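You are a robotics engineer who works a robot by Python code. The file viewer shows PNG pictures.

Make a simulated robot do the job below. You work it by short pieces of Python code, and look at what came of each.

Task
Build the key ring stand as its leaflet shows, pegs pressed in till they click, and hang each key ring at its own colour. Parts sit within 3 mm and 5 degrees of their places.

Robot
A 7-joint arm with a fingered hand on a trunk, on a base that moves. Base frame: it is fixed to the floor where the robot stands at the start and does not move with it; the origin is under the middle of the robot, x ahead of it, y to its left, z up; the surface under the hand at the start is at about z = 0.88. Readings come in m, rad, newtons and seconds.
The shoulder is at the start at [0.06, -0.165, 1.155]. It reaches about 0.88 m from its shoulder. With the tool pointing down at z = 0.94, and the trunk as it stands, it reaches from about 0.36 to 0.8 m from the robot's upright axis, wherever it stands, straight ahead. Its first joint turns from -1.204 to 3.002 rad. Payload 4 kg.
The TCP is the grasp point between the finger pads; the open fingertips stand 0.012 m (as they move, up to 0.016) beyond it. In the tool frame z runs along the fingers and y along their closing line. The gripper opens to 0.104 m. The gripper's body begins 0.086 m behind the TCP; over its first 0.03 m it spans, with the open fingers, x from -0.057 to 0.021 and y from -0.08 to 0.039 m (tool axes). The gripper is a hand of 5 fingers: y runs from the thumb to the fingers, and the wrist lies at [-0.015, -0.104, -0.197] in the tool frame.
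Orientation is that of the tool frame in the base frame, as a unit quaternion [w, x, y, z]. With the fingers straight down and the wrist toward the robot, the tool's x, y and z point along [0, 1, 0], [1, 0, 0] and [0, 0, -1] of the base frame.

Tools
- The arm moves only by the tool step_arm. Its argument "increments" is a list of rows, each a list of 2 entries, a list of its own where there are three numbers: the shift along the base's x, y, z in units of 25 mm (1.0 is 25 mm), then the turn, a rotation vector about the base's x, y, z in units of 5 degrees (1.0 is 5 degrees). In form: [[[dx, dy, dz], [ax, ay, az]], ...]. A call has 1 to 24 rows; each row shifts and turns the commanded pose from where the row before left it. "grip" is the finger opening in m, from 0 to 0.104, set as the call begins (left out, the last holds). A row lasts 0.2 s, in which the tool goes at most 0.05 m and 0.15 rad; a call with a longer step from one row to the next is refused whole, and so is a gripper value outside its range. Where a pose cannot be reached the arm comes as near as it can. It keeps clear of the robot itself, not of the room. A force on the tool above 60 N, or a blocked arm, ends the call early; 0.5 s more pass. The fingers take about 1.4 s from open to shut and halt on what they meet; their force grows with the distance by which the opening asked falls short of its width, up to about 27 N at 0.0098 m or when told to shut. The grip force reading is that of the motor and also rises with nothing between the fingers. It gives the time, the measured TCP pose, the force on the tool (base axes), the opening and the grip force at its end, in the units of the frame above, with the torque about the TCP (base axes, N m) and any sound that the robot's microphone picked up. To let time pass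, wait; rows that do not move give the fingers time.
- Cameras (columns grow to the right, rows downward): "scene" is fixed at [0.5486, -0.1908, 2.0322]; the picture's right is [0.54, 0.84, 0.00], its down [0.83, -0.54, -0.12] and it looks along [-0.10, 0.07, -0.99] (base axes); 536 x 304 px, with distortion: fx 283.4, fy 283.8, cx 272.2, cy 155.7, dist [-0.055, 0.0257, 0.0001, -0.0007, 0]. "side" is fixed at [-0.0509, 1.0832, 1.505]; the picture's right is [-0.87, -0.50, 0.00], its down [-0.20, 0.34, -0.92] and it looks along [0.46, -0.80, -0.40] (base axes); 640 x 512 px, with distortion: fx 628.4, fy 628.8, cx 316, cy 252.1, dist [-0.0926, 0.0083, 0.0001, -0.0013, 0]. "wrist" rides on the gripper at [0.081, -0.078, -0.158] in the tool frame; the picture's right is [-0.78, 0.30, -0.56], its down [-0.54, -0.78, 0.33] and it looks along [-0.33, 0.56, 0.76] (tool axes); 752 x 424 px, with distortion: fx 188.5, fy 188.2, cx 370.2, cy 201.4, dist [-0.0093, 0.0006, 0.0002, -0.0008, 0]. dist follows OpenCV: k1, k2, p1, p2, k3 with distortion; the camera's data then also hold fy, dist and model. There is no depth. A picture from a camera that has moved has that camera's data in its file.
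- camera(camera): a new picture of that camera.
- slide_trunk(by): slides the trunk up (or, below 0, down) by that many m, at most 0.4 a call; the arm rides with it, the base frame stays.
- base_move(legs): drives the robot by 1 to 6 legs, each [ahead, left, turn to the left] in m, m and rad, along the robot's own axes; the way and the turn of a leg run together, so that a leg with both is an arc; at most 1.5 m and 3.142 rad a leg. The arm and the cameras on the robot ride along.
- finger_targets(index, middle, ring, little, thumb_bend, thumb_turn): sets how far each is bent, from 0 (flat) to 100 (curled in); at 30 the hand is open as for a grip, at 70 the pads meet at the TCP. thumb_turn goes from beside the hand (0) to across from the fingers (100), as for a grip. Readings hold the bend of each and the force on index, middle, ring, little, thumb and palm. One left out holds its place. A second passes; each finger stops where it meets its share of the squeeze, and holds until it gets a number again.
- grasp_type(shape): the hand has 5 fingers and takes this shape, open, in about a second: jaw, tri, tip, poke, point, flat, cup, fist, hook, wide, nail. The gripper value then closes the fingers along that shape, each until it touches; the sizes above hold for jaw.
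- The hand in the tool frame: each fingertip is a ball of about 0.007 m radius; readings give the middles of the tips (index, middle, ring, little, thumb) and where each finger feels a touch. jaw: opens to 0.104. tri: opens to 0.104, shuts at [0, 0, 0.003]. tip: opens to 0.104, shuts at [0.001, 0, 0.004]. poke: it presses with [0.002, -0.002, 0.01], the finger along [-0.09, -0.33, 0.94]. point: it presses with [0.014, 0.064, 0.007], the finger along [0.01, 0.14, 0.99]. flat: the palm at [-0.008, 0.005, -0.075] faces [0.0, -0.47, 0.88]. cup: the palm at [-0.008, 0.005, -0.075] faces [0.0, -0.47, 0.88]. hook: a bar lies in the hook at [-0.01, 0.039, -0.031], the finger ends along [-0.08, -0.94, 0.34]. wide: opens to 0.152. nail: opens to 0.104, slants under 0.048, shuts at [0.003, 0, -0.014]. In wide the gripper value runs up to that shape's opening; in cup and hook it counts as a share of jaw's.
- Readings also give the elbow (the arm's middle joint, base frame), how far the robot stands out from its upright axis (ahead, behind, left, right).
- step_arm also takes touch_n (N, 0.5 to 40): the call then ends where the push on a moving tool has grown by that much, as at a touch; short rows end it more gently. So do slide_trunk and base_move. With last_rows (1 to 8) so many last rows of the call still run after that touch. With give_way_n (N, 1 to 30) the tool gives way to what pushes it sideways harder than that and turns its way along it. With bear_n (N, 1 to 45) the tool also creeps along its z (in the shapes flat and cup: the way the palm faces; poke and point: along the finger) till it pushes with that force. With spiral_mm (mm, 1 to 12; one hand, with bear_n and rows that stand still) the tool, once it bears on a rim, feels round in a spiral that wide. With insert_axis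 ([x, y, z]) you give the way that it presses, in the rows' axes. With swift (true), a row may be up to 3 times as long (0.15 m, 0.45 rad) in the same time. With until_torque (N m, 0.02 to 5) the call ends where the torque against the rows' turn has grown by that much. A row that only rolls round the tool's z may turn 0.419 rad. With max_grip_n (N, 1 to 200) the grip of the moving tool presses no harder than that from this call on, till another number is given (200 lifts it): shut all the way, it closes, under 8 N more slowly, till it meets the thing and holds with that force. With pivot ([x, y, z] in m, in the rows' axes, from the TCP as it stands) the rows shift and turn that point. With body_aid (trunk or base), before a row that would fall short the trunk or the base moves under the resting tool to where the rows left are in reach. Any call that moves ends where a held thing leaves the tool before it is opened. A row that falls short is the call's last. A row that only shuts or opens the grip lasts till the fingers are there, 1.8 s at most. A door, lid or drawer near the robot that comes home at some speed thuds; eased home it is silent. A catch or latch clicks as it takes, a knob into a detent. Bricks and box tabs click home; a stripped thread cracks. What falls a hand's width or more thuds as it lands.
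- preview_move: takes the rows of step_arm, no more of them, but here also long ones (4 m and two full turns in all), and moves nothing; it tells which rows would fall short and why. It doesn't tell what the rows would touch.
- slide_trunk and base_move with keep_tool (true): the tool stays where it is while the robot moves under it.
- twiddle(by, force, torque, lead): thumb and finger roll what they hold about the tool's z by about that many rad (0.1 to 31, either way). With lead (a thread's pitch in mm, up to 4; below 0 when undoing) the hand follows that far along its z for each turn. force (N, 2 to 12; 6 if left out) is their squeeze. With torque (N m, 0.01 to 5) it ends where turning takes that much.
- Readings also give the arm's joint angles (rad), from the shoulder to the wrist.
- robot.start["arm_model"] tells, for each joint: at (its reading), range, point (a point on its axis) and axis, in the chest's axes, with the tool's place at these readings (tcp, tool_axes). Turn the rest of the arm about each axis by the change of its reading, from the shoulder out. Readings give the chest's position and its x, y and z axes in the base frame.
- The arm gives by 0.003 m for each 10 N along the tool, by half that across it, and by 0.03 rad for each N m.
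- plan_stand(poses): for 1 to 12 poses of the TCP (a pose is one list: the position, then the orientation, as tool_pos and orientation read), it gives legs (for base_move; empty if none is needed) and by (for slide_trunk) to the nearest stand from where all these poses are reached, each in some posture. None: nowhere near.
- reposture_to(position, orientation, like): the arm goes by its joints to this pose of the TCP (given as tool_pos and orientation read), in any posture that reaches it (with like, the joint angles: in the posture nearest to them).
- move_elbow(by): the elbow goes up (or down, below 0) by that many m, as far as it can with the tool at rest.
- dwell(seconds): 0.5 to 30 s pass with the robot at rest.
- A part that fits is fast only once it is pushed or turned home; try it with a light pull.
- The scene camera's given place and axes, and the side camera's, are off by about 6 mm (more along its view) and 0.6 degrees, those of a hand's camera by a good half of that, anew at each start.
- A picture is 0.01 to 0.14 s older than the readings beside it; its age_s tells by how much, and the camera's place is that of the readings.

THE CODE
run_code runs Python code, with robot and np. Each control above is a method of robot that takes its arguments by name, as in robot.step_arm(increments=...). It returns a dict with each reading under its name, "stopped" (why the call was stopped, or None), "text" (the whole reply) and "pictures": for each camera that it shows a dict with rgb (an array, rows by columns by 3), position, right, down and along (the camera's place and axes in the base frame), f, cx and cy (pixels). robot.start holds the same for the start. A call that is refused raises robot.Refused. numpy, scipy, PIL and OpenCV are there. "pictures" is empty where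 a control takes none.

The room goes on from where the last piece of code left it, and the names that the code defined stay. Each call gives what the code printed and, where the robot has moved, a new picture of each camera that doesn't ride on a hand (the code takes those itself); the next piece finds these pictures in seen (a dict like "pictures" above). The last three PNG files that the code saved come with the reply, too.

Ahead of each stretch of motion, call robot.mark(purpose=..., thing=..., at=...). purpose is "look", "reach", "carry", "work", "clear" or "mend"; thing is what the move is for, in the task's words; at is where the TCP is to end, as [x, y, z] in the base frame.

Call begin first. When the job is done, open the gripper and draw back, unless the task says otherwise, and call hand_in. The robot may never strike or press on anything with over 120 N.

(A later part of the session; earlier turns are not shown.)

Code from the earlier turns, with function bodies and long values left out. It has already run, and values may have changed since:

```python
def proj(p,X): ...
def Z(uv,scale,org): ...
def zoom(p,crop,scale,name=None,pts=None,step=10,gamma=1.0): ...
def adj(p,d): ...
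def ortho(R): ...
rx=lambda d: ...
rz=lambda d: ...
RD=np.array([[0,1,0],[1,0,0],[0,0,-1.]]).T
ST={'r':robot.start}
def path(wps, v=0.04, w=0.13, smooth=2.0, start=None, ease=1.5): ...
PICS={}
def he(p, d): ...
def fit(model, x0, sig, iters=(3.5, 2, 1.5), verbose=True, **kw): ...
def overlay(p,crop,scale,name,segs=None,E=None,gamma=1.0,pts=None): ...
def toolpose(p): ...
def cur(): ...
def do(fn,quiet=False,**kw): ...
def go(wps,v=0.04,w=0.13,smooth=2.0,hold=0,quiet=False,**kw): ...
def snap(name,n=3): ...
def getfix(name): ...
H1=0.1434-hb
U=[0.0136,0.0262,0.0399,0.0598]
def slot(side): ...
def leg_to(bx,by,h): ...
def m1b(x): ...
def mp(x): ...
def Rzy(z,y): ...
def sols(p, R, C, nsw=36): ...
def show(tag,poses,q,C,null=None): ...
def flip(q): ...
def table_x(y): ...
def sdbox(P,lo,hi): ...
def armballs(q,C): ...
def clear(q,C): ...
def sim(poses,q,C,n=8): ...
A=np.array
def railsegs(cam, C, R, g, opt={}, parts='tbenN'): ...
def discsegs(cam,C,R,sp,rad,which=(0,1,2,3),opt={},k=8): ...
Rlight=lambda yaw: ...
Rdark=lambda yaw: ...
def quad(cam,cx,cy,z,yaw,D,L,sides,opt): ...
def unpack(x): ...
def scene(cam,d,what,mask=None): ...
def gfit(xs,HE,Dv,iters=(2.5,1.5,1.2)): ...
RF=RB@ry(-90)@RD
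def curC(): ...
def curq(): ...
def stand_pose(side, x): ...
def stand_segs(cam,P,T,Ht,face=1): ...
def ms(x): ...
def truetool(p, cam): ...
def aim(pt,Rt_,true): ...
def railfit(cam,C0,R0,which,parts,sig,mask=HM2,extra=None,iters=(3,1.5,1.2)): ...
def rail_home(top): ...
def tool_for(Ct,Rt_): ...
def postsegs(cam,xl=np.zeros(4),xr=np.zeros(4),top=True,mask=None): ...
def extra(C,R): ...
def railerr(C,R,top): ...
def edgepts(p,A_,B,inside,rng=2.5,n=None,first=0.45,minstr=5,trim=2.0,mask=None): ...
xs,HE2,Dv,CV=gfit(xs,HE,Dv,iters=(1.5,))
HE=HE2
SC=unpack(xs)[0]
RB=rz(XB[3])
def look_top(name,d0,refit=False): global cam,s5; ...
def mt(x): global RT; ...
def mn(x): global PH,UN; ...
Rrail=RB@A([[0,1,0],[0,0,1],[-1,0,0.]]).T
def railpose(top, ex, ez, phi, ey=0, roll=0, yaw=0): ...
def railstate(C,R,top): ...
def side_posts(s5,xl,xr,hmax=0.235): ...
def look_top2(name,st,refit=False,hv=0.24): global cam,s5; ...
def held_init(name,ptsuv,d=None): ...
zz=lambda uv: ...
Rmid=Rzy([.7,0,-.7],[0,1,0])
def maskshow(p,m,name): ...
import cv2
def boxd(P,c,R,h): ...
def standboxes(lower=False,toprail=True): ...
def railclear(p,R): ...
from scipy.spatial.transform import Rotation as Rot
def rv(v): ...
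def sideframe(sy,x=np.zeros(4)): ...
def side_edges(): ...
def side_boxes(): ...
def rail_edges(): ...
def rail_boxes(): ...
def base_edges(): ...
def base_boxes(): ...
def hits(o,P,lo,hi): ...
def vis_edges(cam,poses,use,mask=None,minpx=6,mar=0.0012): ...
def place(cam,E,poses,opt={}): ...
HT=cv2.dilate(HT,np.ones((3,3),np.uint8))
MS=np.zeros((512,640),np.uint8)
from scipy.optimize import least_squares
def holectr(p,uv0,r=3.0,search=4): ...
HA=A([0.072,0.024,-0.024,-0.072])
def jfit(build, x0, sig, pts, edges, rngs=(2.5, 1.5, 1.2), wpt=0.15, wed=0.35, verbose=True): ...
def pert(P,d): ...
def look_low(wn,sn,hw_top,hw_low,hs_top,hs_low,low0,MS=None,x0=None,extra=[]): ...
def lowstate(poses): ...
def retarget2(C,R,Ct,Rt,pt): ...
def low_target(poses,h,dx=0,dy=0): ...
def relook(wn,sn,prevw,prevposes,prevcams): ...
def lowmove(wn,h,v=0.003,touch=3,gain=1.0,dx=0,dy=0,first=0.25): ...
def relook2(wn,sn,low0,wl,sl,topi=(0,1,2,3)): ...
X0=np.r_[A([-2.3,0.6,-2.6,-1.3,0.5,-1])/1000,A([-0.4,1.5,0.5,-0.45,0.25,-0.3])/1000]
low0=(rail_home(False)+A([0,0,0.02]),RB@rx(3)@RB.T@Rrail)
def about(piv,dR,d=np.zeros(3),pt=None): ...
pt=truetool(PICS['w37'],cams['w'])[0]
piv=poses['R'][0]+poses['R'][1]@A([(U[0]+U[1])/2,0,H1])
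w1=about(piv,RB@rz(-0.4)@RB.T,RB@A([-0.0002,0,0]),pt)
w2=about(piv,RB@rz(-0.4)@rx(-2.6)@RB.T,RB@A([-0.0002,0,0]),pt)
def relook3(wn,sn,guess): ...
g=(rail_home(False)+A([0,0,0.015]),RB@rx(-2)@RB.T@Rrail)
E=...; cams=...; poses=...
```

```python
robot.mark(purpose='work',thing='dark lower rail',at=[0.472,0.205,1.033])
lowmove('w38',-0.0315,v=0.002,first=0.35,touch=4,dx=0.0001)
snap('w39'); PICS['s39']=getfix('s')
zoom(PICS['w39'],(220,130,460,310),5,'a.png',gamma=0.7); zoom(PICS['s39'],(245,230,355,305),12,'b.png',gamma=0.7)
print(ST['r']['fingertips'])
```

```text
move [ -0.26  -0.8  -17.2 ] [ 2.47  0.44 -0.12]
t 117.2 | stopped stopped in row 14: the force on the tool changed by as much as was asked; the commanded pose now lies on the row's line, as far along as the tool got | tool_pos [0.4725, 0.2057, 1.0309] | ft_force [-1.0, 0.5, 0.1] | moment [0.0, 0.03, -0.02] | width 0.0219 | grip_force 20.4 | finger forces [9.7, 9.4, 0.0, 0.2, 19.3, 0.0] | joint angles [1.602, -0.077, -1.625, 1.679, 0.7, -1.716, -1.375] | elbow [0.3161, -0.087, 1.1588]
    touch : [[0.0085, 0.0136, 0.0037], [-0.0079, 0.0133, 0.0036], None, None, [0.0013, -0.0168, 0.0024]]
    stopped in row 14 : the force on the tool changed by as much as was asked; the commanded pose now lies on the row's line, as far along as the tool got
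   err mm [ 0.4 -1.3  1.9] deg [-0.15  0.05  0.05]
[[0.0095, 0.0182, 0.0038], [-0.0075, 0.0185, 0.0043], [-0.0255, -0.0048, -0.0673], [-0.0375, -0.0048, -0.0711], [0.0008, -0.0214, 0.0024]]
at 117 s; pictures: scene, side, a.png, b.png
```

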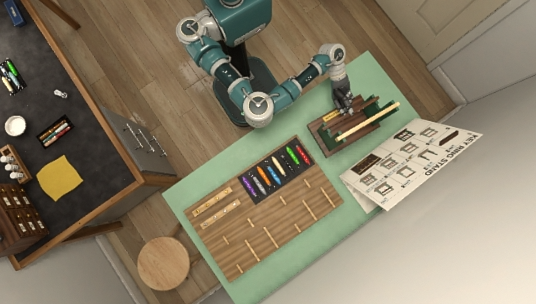

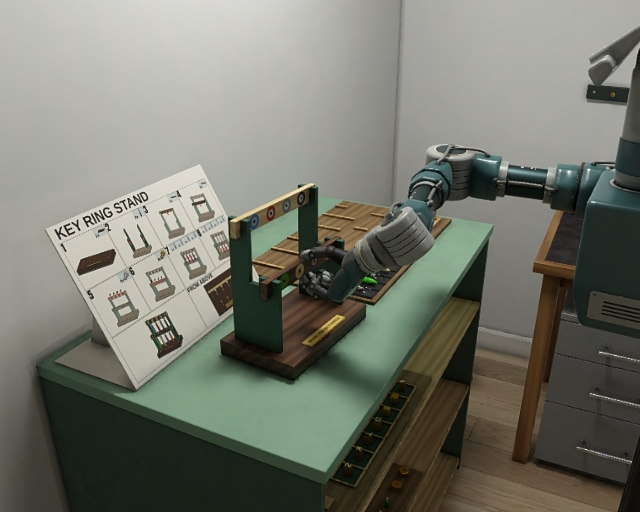

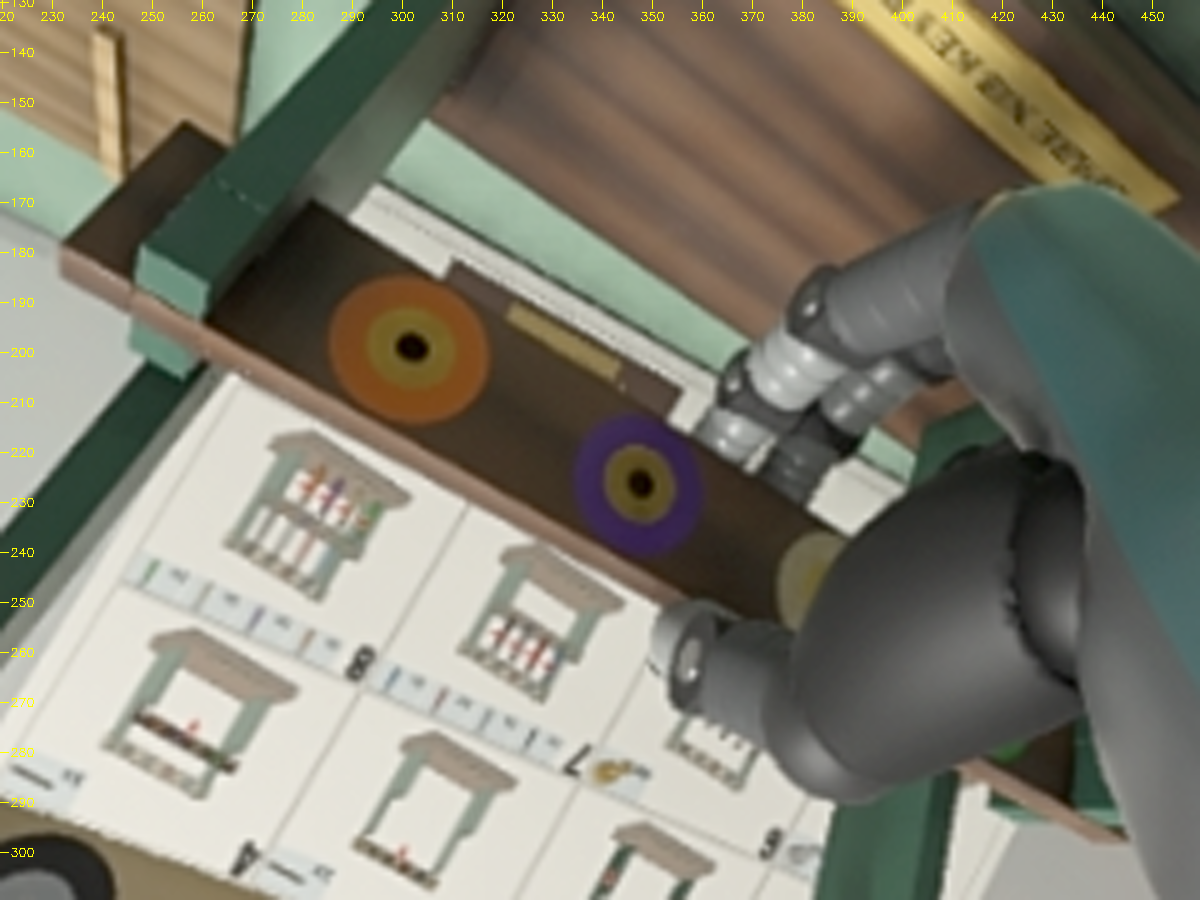

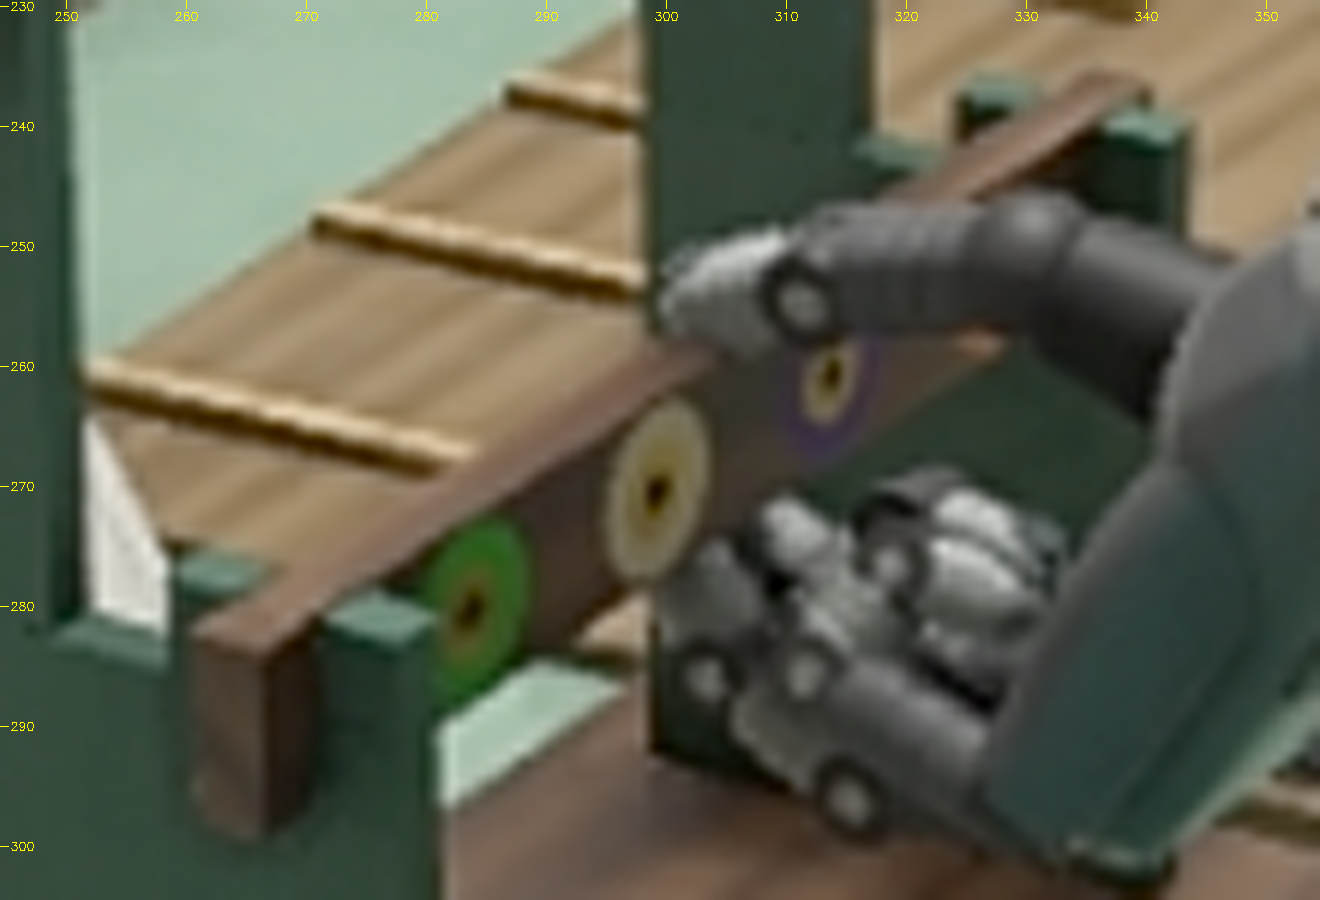

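```python
g=(rail_home(False),Rrail)
cams,poses,E,st=relook2('w39','s39',g,{3:(302,199),2:(347.6,226)},{0:(283.7,280.2),1:(299,270.3)},topi=(0,1,2))
STAND={k:(v[0].copy(),v[1].copy()) for k,v in poses.items()}
print(STAND['low'][0]-rail_home(False))
zoom(PICS['w32'],(240,295,440,410),7.5,'a.png',gamma=0.8)
zoom(PICS['w31'],(160,370,330,424),9,'b.png',gamma=0.8)
zoom(PICS['s39'],(380,200,450,245),20,'c.png',gamma=0.8,step=5)
```

```text
pt res [[0.05, -0.1], [0.01, -0.16], [0.09, -0.18], [-0.06, -0.05], [0.04, -0.06], [-0.01, 0.06], [-0.14, -0.1], [0.08, -0.0], [-0.02, -0.03], [-0.12, -0.11]]
{('w', 'low'): (144, 0.12), ('w', 'L'): (98, 0.1), ('w', 'R'): (232, 0.12), ('w', 'top'): (152, 0.17), ('w', 'base'): (86, 0.09), ('s', 'low'): (52, 0.17), ('s', 'L'): (138, 0.21), ('s', 'R'): (50, 0.08), ('s', 'top'): (92, 0.11), ('s', 'base'): (67, 0.11)}
wcam [-2.35  1.71 -1.97 -2.32  0.94 -0.85] +- [0.2  0.24 0.22 0.53 1.14 0.93]
scam [-0.56  1.27  0.96  0.04  0.18 -0.24] +- [0.68 0.7  0.7  0.58 0.7  0.63]
low [ 0.11  0.53  0.02 -0.52 -4.79  0.15] +- [0.22 0.16 0.11 1.07 7.92 1.79]
L [-0.03 -0.38 -2.79 -0.82] +- [0.23 0.32 1.69 0.96]
R [-0.22 -0.07 -1.06  0.25] +- [0.25 0.17 0.86 0.86]
top [-0.03 -0.17  0.04  0.58 -7.92  0.78] +- [0.23 0.19 0.08 0.65 7.01 1.32]
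L notch mouth off gap centre: x 0.30 y 0.73 mm; bottom above teeth -30.02
R notch mouth off gap centre: x 0.38 y 0.27 mm; bottom above teeth -29.90
rail turn (deg, stand axes) [-0.03 -0.27  0.01]
[0.0001 0.0005 0.    ]
at 117 s; pictures: a.png, b.png, c.png
```

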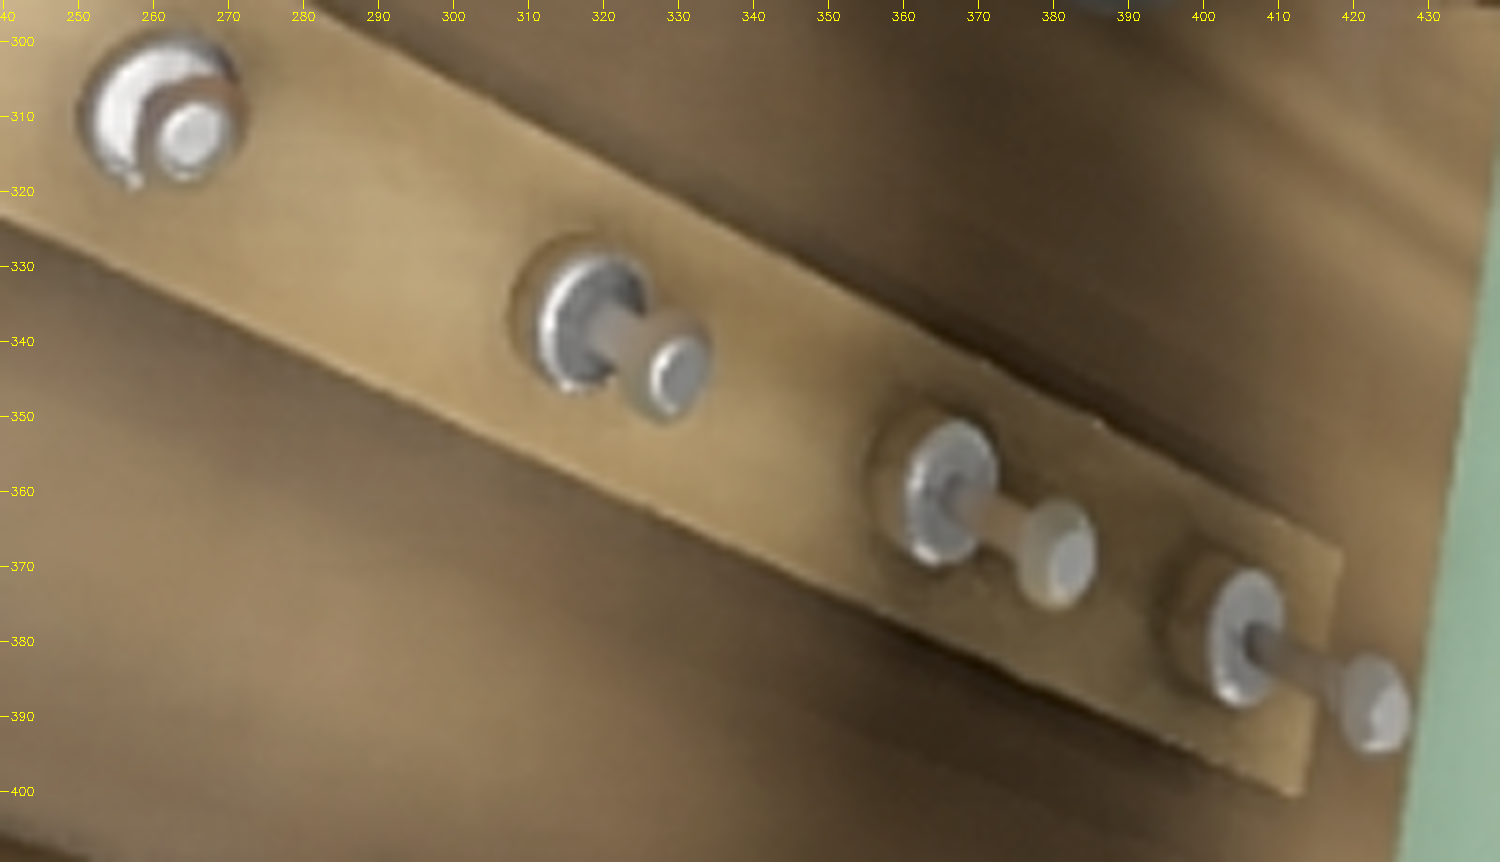

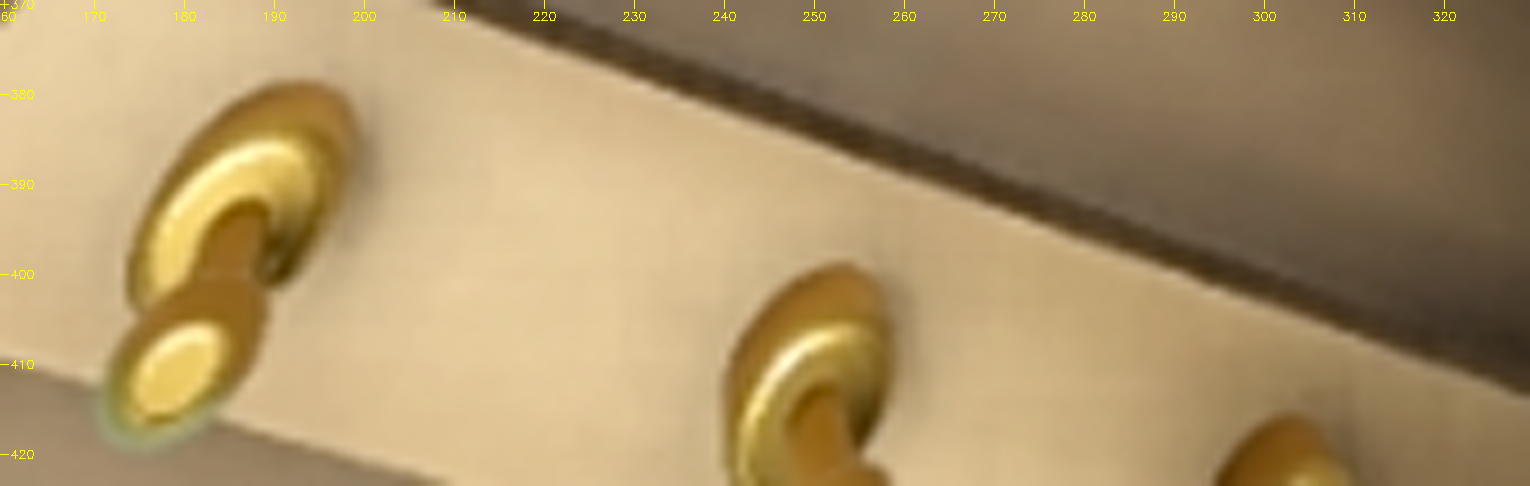

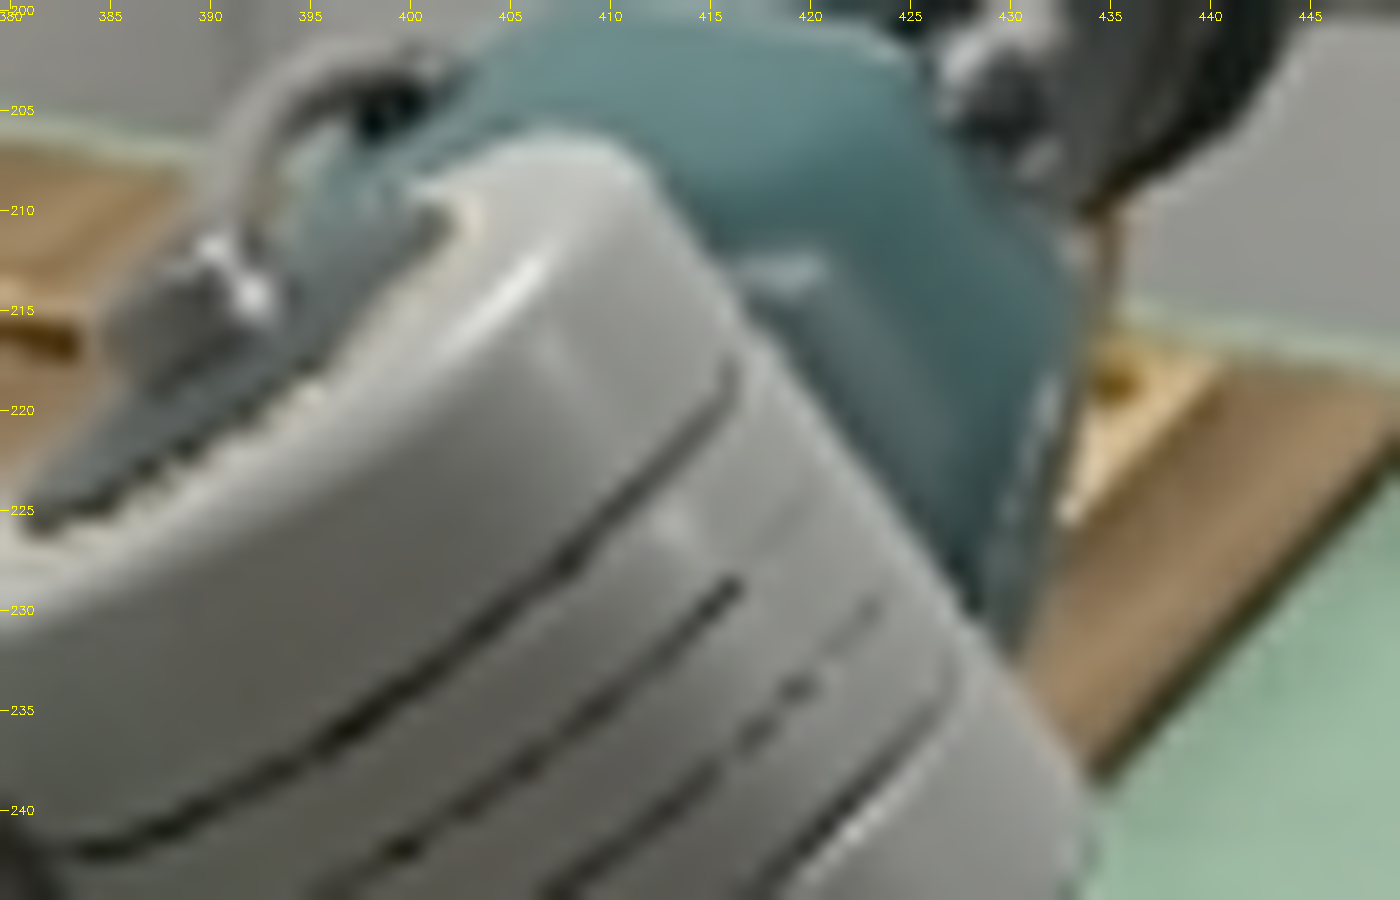

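```python
def calib(name,what='dark strips tray:flb',mask=HT):
    c0=he(PICS[name],HE)
    x=fit(lambda x:scene(adj(c0,x),SC,what,mask),np.zeros(6),[0.002]*3+[0.004]*3,iters=(2.5,1.5,1.2),verbose=False)
    x=x[0] if isinstance(x,tuple) else x
    print(name,np.round(x*1000,2)); return adj(c0,x)
CV['w31']=calib('w31','dark strips'); CV['w32']=calib('w32','dark strips')
o32={'c':[(160,108),(592,321),(950,492),(1245,637)],'h':[(192,135),(680,370),(1071,560),(1388,710)]}
o31={'c':[(662,208),(893,326),(1093,424),(1265,509)],'h':[(671,218),(927,347),(1141,452),(1323,540)]}
def r_(x):
    r=[]
    for i in range(4):
        for k,h in(('c',x[8]),('h',x[9])):
            P=A([x[2*i],x[2*i+1],h])
            r+=list(proj(CV['w32'],P)-Z(o32[k][i],7.5,(240,295)))+list(proj(CV['w31'],P)-Z(o31[k][i],5,(120,260)))
    return A(r)
x0=np.r_[np.ravel([(0.5241,-0.4119+0.068-0.0455*i) for i in range(4)]),0.906,0.927]
sol=least_squares(r_,x0); print(np.round(sol.x,4),np.round(sol.fun,2))
for k in CV:
    uv=proj(CV[k],A([0.494,-0.413,0.91])); print(k,np.round(CV[k]['position'],3),np.round(uv),round(float(np.linalg.norm(A(CV[k]['position'])-A([0.494,-0.413,0.91]))),3))
```

```text
w31 [0.28 0.46 0.86 0.36 2.2  0.44]
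w32 [ 0.96 -1.09  0.67  8.72  8.78  1.22]
[ 0.5218 -0.344   0.5235 -0.3907  0.5252 -0.4371  0.5268 -0.4829  0.9062  0.9271] [ 0.18 -0.52 -0.08  0.36 -0.36 -0.18  0.32  0.52  0.29 -0.37  0.17 -0.06 -0.47  0.35  0.1   0.05  0.22 -0.03 -0.07 -0.15 -0.34  0.14  0.24  0.01  0.47 -0.22
 -0.42 -0.48 -0.15  0.47  0.1   0.07]
w0 [0.444 0.072 1.272] [446. 338.] 0.607
w1 [ 0.618 -0.061  1.136] [516. 559.] 0.436
w2 [ 0.625 -0.067  1.073] [620. 693.] 0.404
w3 [ 0.625 -0.067  1.121] [536. 597.] 0.426
w5 [0.422 0.28  1.037] [269. 212.] 0.708
w6 [0.43  0.277 1.013] [261. 254.] 0.701
w9 [ 0.49  -0.064  1.282] [265. 298.] 0.51
w10 [ 0.634 -0.341  1.132] [234. 572.] 0.272
w11 [ 0.637 -0.34   1.073] [204. 793.] 0.229
w12 [ 0.465 -0.157  1.369] [302. 309.] 0.526
w13 [0.437 0.485 1.021] [261. 264.] 0.906
w16 [0.492 0.504 1.309] [377. 308.] 1.001
w17 [0.422 0.115 1.308] [327. 299.] 0.665
s [-0.054  1.084  1.505] [416. 222.] 1.702
c [ 0.55  -0.191  2.046] [215. 208.] 1.158
w31 [ 0.527 -0.321  1.112] [300. 375.] 0.225
w32 [ 0.528 -0.321  1.065] [323. 403.] 0.184
at 117 s; pictures: none, as the robot has not moved
```

```python
from scipy.spatial.transform import Slerp
def slerp(R0,R1,s): return rv(Rot.from_matrix(R1@R0.T).as_rotvec()*s)@R0
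def RFr(phi): return RB@rx(phi)@RB.T@RF
def hole(top,i):
    C,R=STAND['top' if top else 'low']; return C+Rrail@A([HA[i],0,0])
XIN=RB[:,0]
SIL=A([[0.5218,-0.344],[0.5235,-0.3903],[0.5252,-0.4366],[0.5268,-0.4829]]); BRA=SIL+A([0.464-0.5241,-0.4142+0.4119])
print(robot.start['arm_model'] if False else [np.round(j['range'],2).tolist() for j in robot.start['arm_model']['joints']] if 'joints' in robot.start['arm_model'] else robot.start['arm_model'].keys())
q=curq(); C=curC(); p0,R0=cur()
def first_reach(xy,Rp): 
    return [(p0-XIN*0.05+A([0,0,0.004]),R0),(A([0.42,0.03,1.085]),slerp(R0,Rmid,0.35)),(A([0.47,-0.17,1.05]),Rmid),(A([*xy,0.955]),Rp)]
for psi in (0,-25,25):
    Rp=rz(psi)@RD
    o=sim([(p0,R0)]+first_reach(SIL[0],Rp),q,C); q1=o[0][-1]; print('psi',psi,np.round(q1,2),np.round(o[1:4],3),np.round(o[4],3))
    for top,src in((True,SIL),(False,BRA)):
        for phi in (-60,-30,0,20):
            Rh_=RFr(phi); mm=9; cl=np.full(3,9.); qq=q1; tr=0; pp=(A([*SIL[0],0.955]),Rp); e=0
            for i in range(4):
                h=hole(top,i); pk=A([*src[i],0.917])
                W=[pp,(pk+A([0,0,0.04]),Rp),(pk,Rp),(pk+A([0,0,0.05]),Rp),(A([h[0]-0.06,-0.12,h[2]-0.03 if top else 1.03]),slerp(Rp,Rh_,0.5)),(h-XIN*0.07-A([0,0.05,0]),Rh_),(h-XIN*0.04,Rh_),(h-XIN*0.017,Rh_)]
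                W=W+W[-2:2:-1]; o=sim(W,qq,C,n=4); qs=A(o[0]); tr+=np.abs(np.diff(qs,axis=0)).sum(); qq=qs[-1]; pp=W[-1]; mm=min(mm,o[2]); cl=np.minimum(cl,o[4]); e=max(e,o[1])
                if i==0: qh=qs[6]
            print('  top',top,'phi',phi,'err %.4f margin %.2f travel %.1f'%(e,mm,tr),np.round(cl,3),np.round(qh,2))
```

```text
dict_keys(['at', 'range', 'point', 'axis', 'slides', 'tcp', 'tool_axes'])
psi 0 [ 0.98  1.13 -0.75  1.57  1.13 -1.22  0.31] [0.    0.163 0.919] [0.147 0.093 0.128]
  top True phi -60 err 0.0001 margin 0.10 travel 50.5 [0.047 0.063 0.146] [ 1.23  0.06 -1.4   1.71 -0.57 -1.02  0.4 ]
  top True phi -30 err 0.0001 margin 0.08 travel 56.6 [0.023 0.049 0.138] [ 1.12 -0.04 -1.4   1.57 -0.99 -1.18  0.99]
  top True phi 0 err 0.0001 margin 0.08 travel 65.9 [0.018 0.044 0.134] [ 1.07 -0.19 -1.4   1.37 -1.18 -1.44  1.49]
  top True phi 20 err 0.0001 margin 0.09 travel 72.4 [0.018 0.043 0.136] [ 1.07 -0.31 -1.38  1.21 -1.19 -1.63  1.81]
  top False phi -60 err 0.0373 margin 0.00 travel 59.9 [0.018 0.097 0.082] [ 0.97  0.05 -1.48  1.77 -0.85 -1.08  0.42]
  top False phi -30 err 0.0379 margin 0.00 travel 68.7 [0.004 0.087 0.059] [ 0.84 -0.04 -1.46  1.6  -1.27 -1.21  1.01]
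  top False phi 0 err 0.0401 margin 0.00 travel 83.4 [-0.018  0.078  0.052] [ 0.78 -0.19 -1.44  1.37 -1.46 -1.47  1.53]
  top False phi 20 err 0.0401 margin 0.00 travel 88.9 [-0.018  0.077  0.049] [ 0.77 -0.31 -1.41  1.22 -1.47 -1.66  1.85]
psi -25 [ 0.95  1.05 -0.7   1.64  0.81 -1.45  0.8 ] [0.    0.163 0.869] [0.147 0.093 0.128]
  top True phi -60 err 0.0001 margin 0.10 travel 49.3 [0.07  0.063 0.141] [ 1.34  0.07 -1.5   1.71 -0.53 -1.08  0.51]
  top True phi -30 err 0.0001 margin 0.10 travel 52.7 [0.041 0.049 0.137] [ 1.23 -0.03 -1.52  1.57 -0.89 -1.28  1.06]
  top True phi 0 err 0.0001 margin 0.12 travel 59.3 [0.027 0.044 0.137] [ 1.18 -0.18 -1.52  1.37 -1.04 -1.55  1.55]
  top True phi 20 err 0.0001 margin 0.10 travel 64.1 [0.025 0.043 0.138] [ 1.17 -0.3  -1.5   1.21 -1.04 -1.72  1.85]
  top False phi -60 err 0.0285 margin 0.00 travel 57.1 [0.019 0.097 0.081] [ 1.1   0.06 -1.6   1.77 -0.79 -1.18  0.52]
  top False phi -30 err 0.0298 margin 0.00 travel 61.0 [0.004 0.087 0.077] [ 0.98 -0.03 -1.59  1.6  -1.15 -1.35  1.07]
  top False phi 0 err 0.0271 margin 0.00 travel 66.8 [-0.018  0.078  0.076] [ 0.91 -0.19 -1.57  1.37 -1.31 -1.6   1.56]
  top False phi 20 err 0.0244 margin 0.00 travel 71.3 [-0.018  0.077  0.078] [ 0.89 -0.3  -1.54  1.22 -1.3  -1.77  1.87]
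psi 25 [ 1.03  1.12 -0.78  1.4   1.47 -1.2  -0.29] [0.    0.163 0.978] [0.147 0.093 0.128]
  top True phi -60 err 0.0001 margin 0.11 travel 55.0 [0.034 0.063 0.149] [ 1.14  0.04 -1.31  1.71 -0.59 -0.97  0.3 ]
  top True phi -30 err 0.0001 margin 0.10 travel 66.9 [0.018 0.049 0.135] [ 0.99 -0.07 -1.27  1.57 -1.08 -1.06  0.91]
  top True phi 0 err 0.0001 margin 0.08 travel 78.5 [0.018 0.044 0.114] [ 0.95 -0.22 -1.26  1.37 -1.32 -1.32  1.45]
  top True phi 20 err 0.0001 margin 0.06 travel 85.0 [0.018 0.043 0.115] [ 0.95 -0.34 -1.25  1.21 -1.36 -1.51  1.77]
  top False phi -60 err 0.0327 margin 0.00 travel 69.5 [0.019 0.097 0.074] [ 0.85  0.04 -1.37  1.77 -0.9  -0.99  0.32]
  top False phi -30 err 0.0327 margin 0.00 travel 82.7 [0.004 0.087 0.041] [ 0.72 -0.06 -1.34  1.6  -1.38 -1.08  0.98]
  top False phi 0 err 0.0279 margin 0.00 travel 89.2 [-0.018  0.078  0.046] [ 0.68 -0.21 -1.33  1.37 -1.59 -1.36  1.53]
  top False phi 20 err 0.0281 margin 0.00 travel 106.7 [-0.018  0.077 -0.026] [ 0.68 -0.33 -1.31  1.22 -1.6  -1.56  1.85]
at 117 s; pictures: none, as the robot has not moved
```

```python
AM=robot.start['arm_model']; RNG=A(AM['range']); print(RNG)
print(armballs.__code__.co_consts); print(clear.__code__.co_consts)
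def cyc(top,src,psi,phi,q1,C,xm=0.53,zm=None,verbose=False,order=range(4)):
    Rp=rz(psi)@RD; Rh_=RFr(phi); mm=9; cl=np.full(3,9.); qq=q1; tr=0; pp=(A([*src[0],0.957]),Rp); e=0; Q=[]
    for i in order:
        h=hole(top,i); pk=A([*src[i],0.917]); z=h[2]
        W=[pp,(pk+A([0,0,0.04]),Rp),(pk,Rp),(pk+A([0,0,0.05]),Rp),(A([xm,-0.2,(zm or z-0.04)]),slerp(Rp,Rh_,0.4)),(A([h[0]-0.06,0.04,z]),slerp(Rp,Rh_,0.9)),(h-XIN*0.04,Rh_),(h-XIN*0.017,Rh_)]
        W=W+W[-2:2:-1]; o=sim(W,qq,C,n=4); qs=A(o[0]); tr+=np.abs(np.diff(qs,axis=0)).sum(); qq=qs[-1]; pp=W[-1]; mm=min(mm,o[2]); cl=np.minimum(cl,o[4]); e=max(e,o[1]); Q.append(qs)
    Q=np.vstack(Q)
    print('top',top,'psi',psi,'phi',phi,'err %.4f margin %.2f travel %.1f'%(e,mm,tr),np.round(cl,3),'lo',np.round((Q-RNG[:,0]).min(0),2),'hi',np.round((RNG[:,1]-Q).min(0),2))
    return qq
for psi in (0,-25,-45):
    Rp=rz(psi)@RD
    q1=sim([(p0,R0)]+first_reach(SIL[0],Rp),q,C)[0][-1]
    for phi in (-90,-60,-30,0): cyc(True,SIL,psi,phi,q1,C)
    for phi in (-90,-70,60): cyc(False,BRA,psi,phi,q1,C)
```

```text
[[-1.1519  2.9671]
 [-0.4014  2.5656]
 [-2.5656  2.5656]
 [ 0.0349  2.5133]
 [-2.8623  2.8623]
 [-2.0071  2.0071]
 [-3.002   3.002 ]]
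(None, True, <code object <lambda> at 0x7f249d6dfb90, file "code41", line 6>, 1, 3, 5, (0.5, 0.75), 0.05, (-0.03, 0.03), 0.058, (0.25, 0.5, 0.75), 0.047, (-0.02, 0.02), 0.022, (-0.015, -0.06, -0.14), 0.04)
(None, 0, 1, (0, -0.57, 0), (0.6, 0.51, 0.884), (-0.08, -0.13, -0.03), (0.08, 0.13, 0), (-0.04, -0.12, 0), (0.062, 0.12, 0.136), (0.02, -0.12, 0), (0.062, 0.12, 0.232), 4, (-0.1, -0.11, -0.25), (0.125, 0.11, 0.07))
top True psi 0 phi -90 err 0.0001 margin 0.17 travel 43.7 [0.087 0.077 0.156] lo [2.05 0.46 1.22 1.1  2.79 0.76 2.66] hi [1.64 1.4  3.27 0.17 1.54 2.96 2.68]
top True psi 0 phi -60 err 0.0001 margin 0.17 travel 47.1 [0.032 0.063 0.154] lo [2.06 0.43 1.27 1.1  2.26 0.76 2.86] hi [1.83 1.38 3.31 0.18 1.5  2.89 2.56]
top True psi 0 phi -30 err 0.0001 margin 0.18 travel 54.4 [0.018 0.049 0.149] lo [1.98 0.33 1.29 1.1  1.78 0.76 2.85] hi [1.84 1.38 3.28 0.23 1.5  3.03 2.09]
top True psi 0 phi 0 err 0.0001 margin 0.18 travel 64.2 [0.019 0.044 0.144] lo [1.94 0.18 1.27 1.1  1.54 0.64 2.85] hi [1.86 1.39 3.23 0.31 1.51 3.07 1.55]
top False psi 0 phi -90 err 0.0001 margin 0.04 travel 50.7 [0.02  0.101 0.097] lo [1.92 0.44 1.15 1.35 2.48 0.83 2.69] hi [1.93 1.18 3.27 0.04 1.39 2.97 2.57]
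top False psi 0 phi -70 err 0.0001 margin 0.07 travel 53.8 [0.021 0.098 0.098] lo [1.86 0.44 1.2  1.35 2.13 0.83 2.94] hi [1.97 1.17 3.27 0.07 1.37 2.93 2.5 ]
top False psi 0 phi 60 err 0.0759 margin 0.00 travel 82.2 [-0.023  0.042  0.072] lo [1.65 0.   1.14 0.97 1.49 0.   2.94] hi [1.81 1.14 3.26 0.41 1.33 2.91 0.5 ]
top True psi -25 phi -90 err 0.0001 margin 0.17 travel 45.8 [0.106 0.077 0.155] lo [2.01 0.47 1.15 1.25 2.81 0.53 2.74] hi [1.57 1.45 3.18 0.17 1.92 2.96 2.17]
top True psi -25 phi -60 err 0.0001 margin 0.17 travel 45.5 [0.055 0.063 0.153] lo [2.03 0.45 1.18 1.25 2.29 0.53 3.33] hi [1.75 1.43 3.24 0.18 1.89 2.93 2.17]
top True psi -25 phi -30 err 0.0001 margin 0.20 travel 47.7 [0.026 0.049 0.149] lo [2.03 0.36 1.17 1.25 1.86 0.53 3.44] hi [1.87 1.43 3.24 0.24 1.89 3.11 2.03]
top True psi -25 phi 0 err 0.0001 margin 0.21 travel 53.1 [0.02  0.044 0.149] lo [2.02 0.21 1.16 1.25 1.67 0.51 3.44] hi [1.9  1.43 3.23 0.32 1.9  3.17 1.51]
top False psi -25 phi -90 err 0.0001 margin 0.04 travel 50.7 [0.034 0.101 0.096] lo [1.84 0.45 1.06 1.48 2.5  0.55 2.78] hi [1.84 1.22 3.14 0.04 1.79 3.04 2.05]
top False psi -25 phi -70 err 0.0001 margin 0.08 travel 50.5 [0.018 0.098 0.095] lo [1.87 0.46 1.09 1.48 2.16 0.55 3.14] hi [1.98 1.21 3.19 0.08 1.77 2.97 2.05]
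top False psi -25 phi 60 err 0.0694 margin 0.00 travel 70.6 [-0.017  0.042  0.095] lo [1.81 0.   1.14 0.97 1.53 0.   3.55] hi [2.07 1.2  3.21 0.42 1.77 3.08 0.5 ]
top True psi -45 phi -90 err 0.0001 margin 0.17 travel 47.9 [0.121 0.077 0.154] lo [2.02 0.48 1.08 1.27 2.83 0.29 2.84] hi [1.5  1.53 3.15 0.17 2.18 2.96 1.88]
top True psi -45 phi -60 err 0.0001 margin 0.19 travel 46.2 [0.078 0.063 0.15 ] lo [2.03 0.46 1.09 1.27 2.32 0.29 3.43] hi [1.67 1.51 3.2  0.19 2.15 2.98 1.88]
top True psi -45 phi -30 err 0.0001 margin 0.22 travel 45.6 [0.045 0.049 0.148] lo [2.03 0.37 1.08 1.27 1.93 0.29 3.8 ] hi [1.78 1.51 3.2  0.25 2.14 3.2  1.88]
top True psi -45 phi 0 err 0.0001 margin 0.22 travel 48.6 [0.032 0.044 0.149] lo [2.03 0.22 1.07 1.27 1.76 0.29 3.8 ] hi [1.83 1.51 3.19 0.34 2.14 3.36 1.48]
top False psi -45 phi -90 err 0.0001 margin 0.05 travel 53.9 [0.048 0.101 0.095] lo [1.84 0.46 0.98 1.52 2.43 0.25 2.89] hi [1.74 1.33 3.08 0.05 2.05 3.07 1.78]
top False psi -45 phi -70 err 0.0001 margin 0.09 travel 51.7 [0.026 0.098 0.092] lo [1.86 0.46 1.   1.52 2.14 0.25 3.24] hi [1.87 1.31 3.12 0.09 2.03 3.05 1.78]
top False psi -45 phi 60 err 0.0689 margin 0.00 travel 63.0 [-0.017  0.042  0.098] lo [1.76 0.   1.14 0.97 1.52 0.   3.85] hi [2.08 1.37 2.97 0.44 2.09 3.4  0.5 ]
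at 117 s; pictures: none, as the robot has not moved
```

```python
Rp=rz(-25)@RD
p0,R0=cur()
W=[(p0-XIN*0.062+A([0,0,0.004]),R0,0.8),(A([0.42,0.04,1.07]),slerp(R0,Rp,0.3)),(A([0.50,-0.16,1.04]),slerp(R0,Rp,0.7)),(A([*SIL[0],0.96]),Rp)]
print(np.degrees(Rot.from_matrix(Rp@R0.T).as_rotvec()))
W=[(p0-XIN*0.062+A([0,0,0.004]),R0,0.8),(A([0.425,0.04,1.07]),slerp(R0,Rmid,0.45)),(A([0.49,-0.14,1.04]),Rmid),(A([*SIL[0],0.96]),Rp)]
P=path(W,v=0.04,w=0.14)
o=sim([(p0,R0)]+P,curq(),curC(),n=2); print(len(P),o[0][-1],o[1:])
HP=A([[0.008,0.032,0.004],[-0.008,0.032,0.004],[0,-0.033,0.002],[0.008,0.055,-0.03],[-0.008,0.055,-0.03],[0.008,0.035,-0.07],[-0.045,0.03,-0.07],[-0.04,0.0,-0.04],[0,-0.035,-0.03],[0,-0.04,-0.06]])
def handclear(p,R,B): return min(boxd(p+HP@R.T,*b).min() for b in B)-0.009
B=standboxes(lower=True)
print([round(handclear(p,R,B),3) for p,R in P])
for p,R in P[:8]: print(np.round(p,3))
```

```text
[-113.5435   27.9052  115.9165]
32 [ 0.9     1.0008 -0.5913  1.6403  0.7671 -1.5011  0.7578] (np.float64(3.080316714150727e-05), np.float64(0.1476938575769844), np.float64(0.9453122201089841), array([0.129 , 0.0906, 0.1232]))
[np.float64(0.008), np.float64(0.018), np.float64(0.037), np.float64(0.042), np.float64(0.039), np.float64(0.028), np.float64(0.018), np.float64(0.018), np.float64(0.032), np.float64(0.046), np.float64(0.058), np.float64(0.072), np.float64(0.093), np.float64(0.119), np.float64(0.145), np.float64(0.163), np.float64(0.176), np.float64(0.19), np.float64(0.204), np.float64(0.221), np.float64(0.238), np.float64(0.257), np.float64(0.274), np.float64(0.291), np.float64(0.309), np.float64(0.328), np.float64(0.347), np.float64(0.367), np.float64(0.379), np.float64(0.388), np.float64(0.395), np.float64(0.397)]
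[0.464 0.204 1.034]
[0.442 0.204 1.035]
[0.42  0.198 1.038]
[0.413 0.177 1.043]
[0.415 0.148 1.049]
[0.418 0.118 1.055]
[0.421 0.088 1.06 ]
[0.424 0.059 1.066]
at 117 s; pictures: none, as the robot has not moved
```

```python
W=[(p0-XIN*0.062+A([0,0,0.004]),R0,0.9),(A([0.425,0.04,1.07]),slerp(R0,Rp,0.25)),(A([0.49,-0.14,1.04]),slerp(R0,Rp,0.6)),(A([*SIL[0],0.96]),Rp)]
P=path(W,v=0.04,w=0.145)
o=sim([(p0,R0)]+P,curq(),curC(),n=2); print(len(P),o[0][-1],o[1:])
hc=[round(float(handclear(p,R,B)),3) for p,R in P]; print(hc)
print(np.round(A(o[0])[::3],2))
if o[2]>0.1 and o[1]<0.001 and min(hc[2:])>0.012 and o[4].min()>0.04:
    robot.mark(purpose='clear',thing='dark lower rail',at=np.round(W[0][0],3).tolist())
    do('step_arm',increments=[[[0,0,0],[0,0,0]]],grip=0.05)
    robot.mark(purpose='reach',thing='silver peg',at=[0.522,-0.344,0.917])
    go(W,v=0.04,w=0.145)
    r=do('grasp_type',shape='tip'); print(r['fingertips'],r['bend'])
    snap('w40'); zoom(PICS['w40'],(0,0,752,424),2,'c.png',step=50)
```

```text
24 [ 2.4606  1.2042 -2.5656  1.6611  1.4604 -0.8994 -3.002 ] (np.float64(0.7374572655862685), np.float64(0.0), np.float64(0.7423550755132283), array([0.1711, 0.0911, 0.1144]))
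[0.009, 0.021, 0.038, 0.039, 0.023, 0.018, 0.033, 0.055, 0.063, 0.077, 0.095, 0.116, 0.139, 0.163, 0.188, 0.214, 0.24, 0.266, 0.294, 0.32, 0.345, 0.371, 0.39, 0.397]
[[ 1.6  -0.07 -1.62  1.71  0.7  -1.74 -1.36]
 [ 1.65  0.04 -1.6   1.99  0.79 -1.83 -1.42]
 [ 1.77  0.44 -1.61  2.24  0.94 -1.66 -1.91]
 [ 1.85  0.78 -1.67  2.27  1.05 -1.45 -2.58]
 [ 2.38  0.83 -2.34  2.15  1.26 -0.99 -3.  ]
 [ 2.55  0.85 -2.57  1.99  1.48 -0.81 -3.  ]
 [ 2.51  1.04 -2.57  1.86  1.48 -0.88 -3.  ]
 [ 2.47  1.17 -2.57  1.71  1.46 -0.91 -3.  ]]
at 117 s; pictures: none, as the robot has not moved
```

```python
v_=Rot.from_matrix(Rp@R0.T).as_rotvec(); v_=v_*(1-2*np.pi/np.linalg.norm(v_))
lw=lambda s: rv(v_*s)@R0
W=[(p0-XIN*0.062+A([0,0,0.004]),R0,0.9),(A([0.425,0.04,1.07]),lw(0.25)),(A([0.49,-0.14,1.04]),lw(0.6)),(A([*SIL[0],0.96]),Rp)]
P=path(W,v=0.04,w=0.145)
o=sim([(p0,R0)]+P,curq(),curC(),n=2); print(len(P),o[0][-1],o[1:])
hc=[round(float(handclear(p,R,B)),3) for p,R in P]; print(hc)
if o[2]>0.1 and o[1]<0.001 and min(hc[2:])>0.012 and o[4].min()>0.04:
    robot.mark(purpose='clear',thing='dark lower rail',at=np.round(W[0][0],3).tolist())
    do('step_arm',increments=[[[0,0,0],[0,0,0]]],grip=0.05)
    robot.mark(purpose='reach',thing='silver peg',at=[0.522,-0.344,0.917])
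    go(W,v=0.04,w=0.14)
    r=do('grasp_type',shape='tip'); print(r['fingertips'],r['bend'])
    snap('w40'); zoom(PICS['w40'],(0,0,752,424),2,'c.png',step=50)
```

```text
28 [ 0.9646  1.0453 -0.7017  1.6402  0.8151 -1.4591  0.7995] (np.float64(0.0015537588685881128), np.float64(0.0), np.float64(1.4591194363950526), array([0.1334, 0.0911, 0.1213]))
[0.009, 0.02, 0.038, 0.039, 0.033, 0.021, 0.008, 0.01, 0.017, 0.02, 0.026, 0.041, 0.053, 0.067, 0.087, 0.11, 0.136, 0.162, 0.189, 0.216, 0.244, 0.274, 0.305, 0.332, 0.355, 0.378, 0.393, 0.397]
at 117 s; pictures: none, as the robot has not moved
```

```python
W=[(p0-XIN*0.062+A([0,0,0.004]),R0,0.9),(A([0.425,0.04,1.07]),slerp(R0,Rmid,0.45)),(A([0.49,-0.14,1.04]),Rmid),(A([*SIL[0],0.96]),Rp)]
P=path(W,v=0.04,w=0.14)
o=sim([(p0,R0)]+P,curq(),curC(),n=2); print(len(P),o[0][-1],o[1:])
hc=[round(float(handclear(p,R,B)),3) for p,R in P]; print(hc)
if o[2]>0.1 and o[1]<0.001 and min(hc[2:])>0.012 and o[4].min()>0.04:
    robot.mark(purpose='clear',thing='dark lower rail',at=np.round(W[0][0],3).tolist())
    do('step_arm',increments=[[[0,0,0],[0,0,0]]],grip=0.05)
    robot.mark(purpose='reach',thing='silver peg',at=[0.522,-0.344,0.917])
    go(W,v=0.04,w=0.14)
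    r=do('grasp_type',shape='tip'); print(r['fingertips'],r['bend'])
    snap('w40'); zoom(PICS['w40'],(0,0,752,424),2,'c.png',step=50)
```

```text
31 [ 0.9004  1.001  -0.5919  1.6403  0.7674 -1.5009  0.7581] (np.float64(3.892389086280293e-05), np.float64(0.15263311991029593), np.float64(0.9450583187808258), array([0.1291, 0.0912, 0.123 ]))
[0.009, 0.021, 0.039, 0.041, 0.038, 0.024, 0.017, 0.023, 0.037, 0.053, 0.064, 0.083, 0.107, 0.134, 0.157, 0.172, 0.185, 0.199, 0.216, 0.233, 0.252, 0.27, 0.288, 0.306, 0.325, 0.345, 0.365, 0.378, 0.388, 0.394, 0.397]
t 118.8 | stopped None | tool_pos [0.4727, 0.2056, 1.0311] | ft_force [0.1, -0.3, -0.1] | moment [-0.01, -0.01, -0.02] | width 0.0496 | grip_force 0.1 | finger forces [0.0, 0.0, 0.0, 0.0, 0.0, 0.0] | joint angles [1.602, -0.077, -1.625, 1.681, 0.7, -1.716, -1.375] | elbow [0.3161, -0.087, 1.1588]
    mean force : [-0.22, -0.11, -0.06]
t 122.8 | stopped None | tool_pos [0.4938, -0.1531, 1.032] | ft_force [0.1, -0.3, 0.5] | moment [0.02, -0.03, -0.01] | width 0.0496 | grip_force 0.0 | finger forces [0.0, 0.0, 0.1, 0.0, 0.0, 0.0] | joint angles [0.979, 1.127, -0.77, 1.991, 1.419, -0.911, -0.925] | elbow [0.1175, -0.4344, 1.0829]
t 126.3 | stopped None | tool_pos [0.523, -0.3422, 0.9579] | ft_force [-0.6, -0.4, 0.6] | moment [-0.02, 0.03, 0.0] | width 0.0496 | grip_force 0.0 | finger forces [0.1, 0.0, 0.1, 0.0, 0.0, 0.1] | joint angles [0.942, 1.03, -0.689, 1.66, 0.789, -1.473, 0.819] | elbow [0.1363, -0.4191, 1.0575]
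   err mm [-0.1  3.  -0.9] deg [ 0.14  0.18 -0.24]
t 127.2 | stopped None | tool_pos [0.5231, -0.3419, 0.9576] | ft_force [0.3, 0.1, 0.3] | moment [-0.03, -0.03, 0.04] | width 0.1028 | grip_force 0.2 | finger forces [0.0, 0.0, 0.0, 0.1, 0.1, 0.0] | joint angles [0.942, 1.028, -0.689, 1.66, 0.789, -1.471, 0.819] | elbow [0.1363, -0.4191, 1.0575]
[[-0.0001, 0.0578, 0.0025], [-0.0095, -0.0033, -0.0452], [-0.0254, -0.007, -0.0553], [-0.0369, -0.008, -0.0628], [0.0008, -0.0585, 0.0019]] [31.0, 92.0, 95.0, 96.0, 33.0, 97.0]
at 127 s; pictures: scene, side, c.png
```

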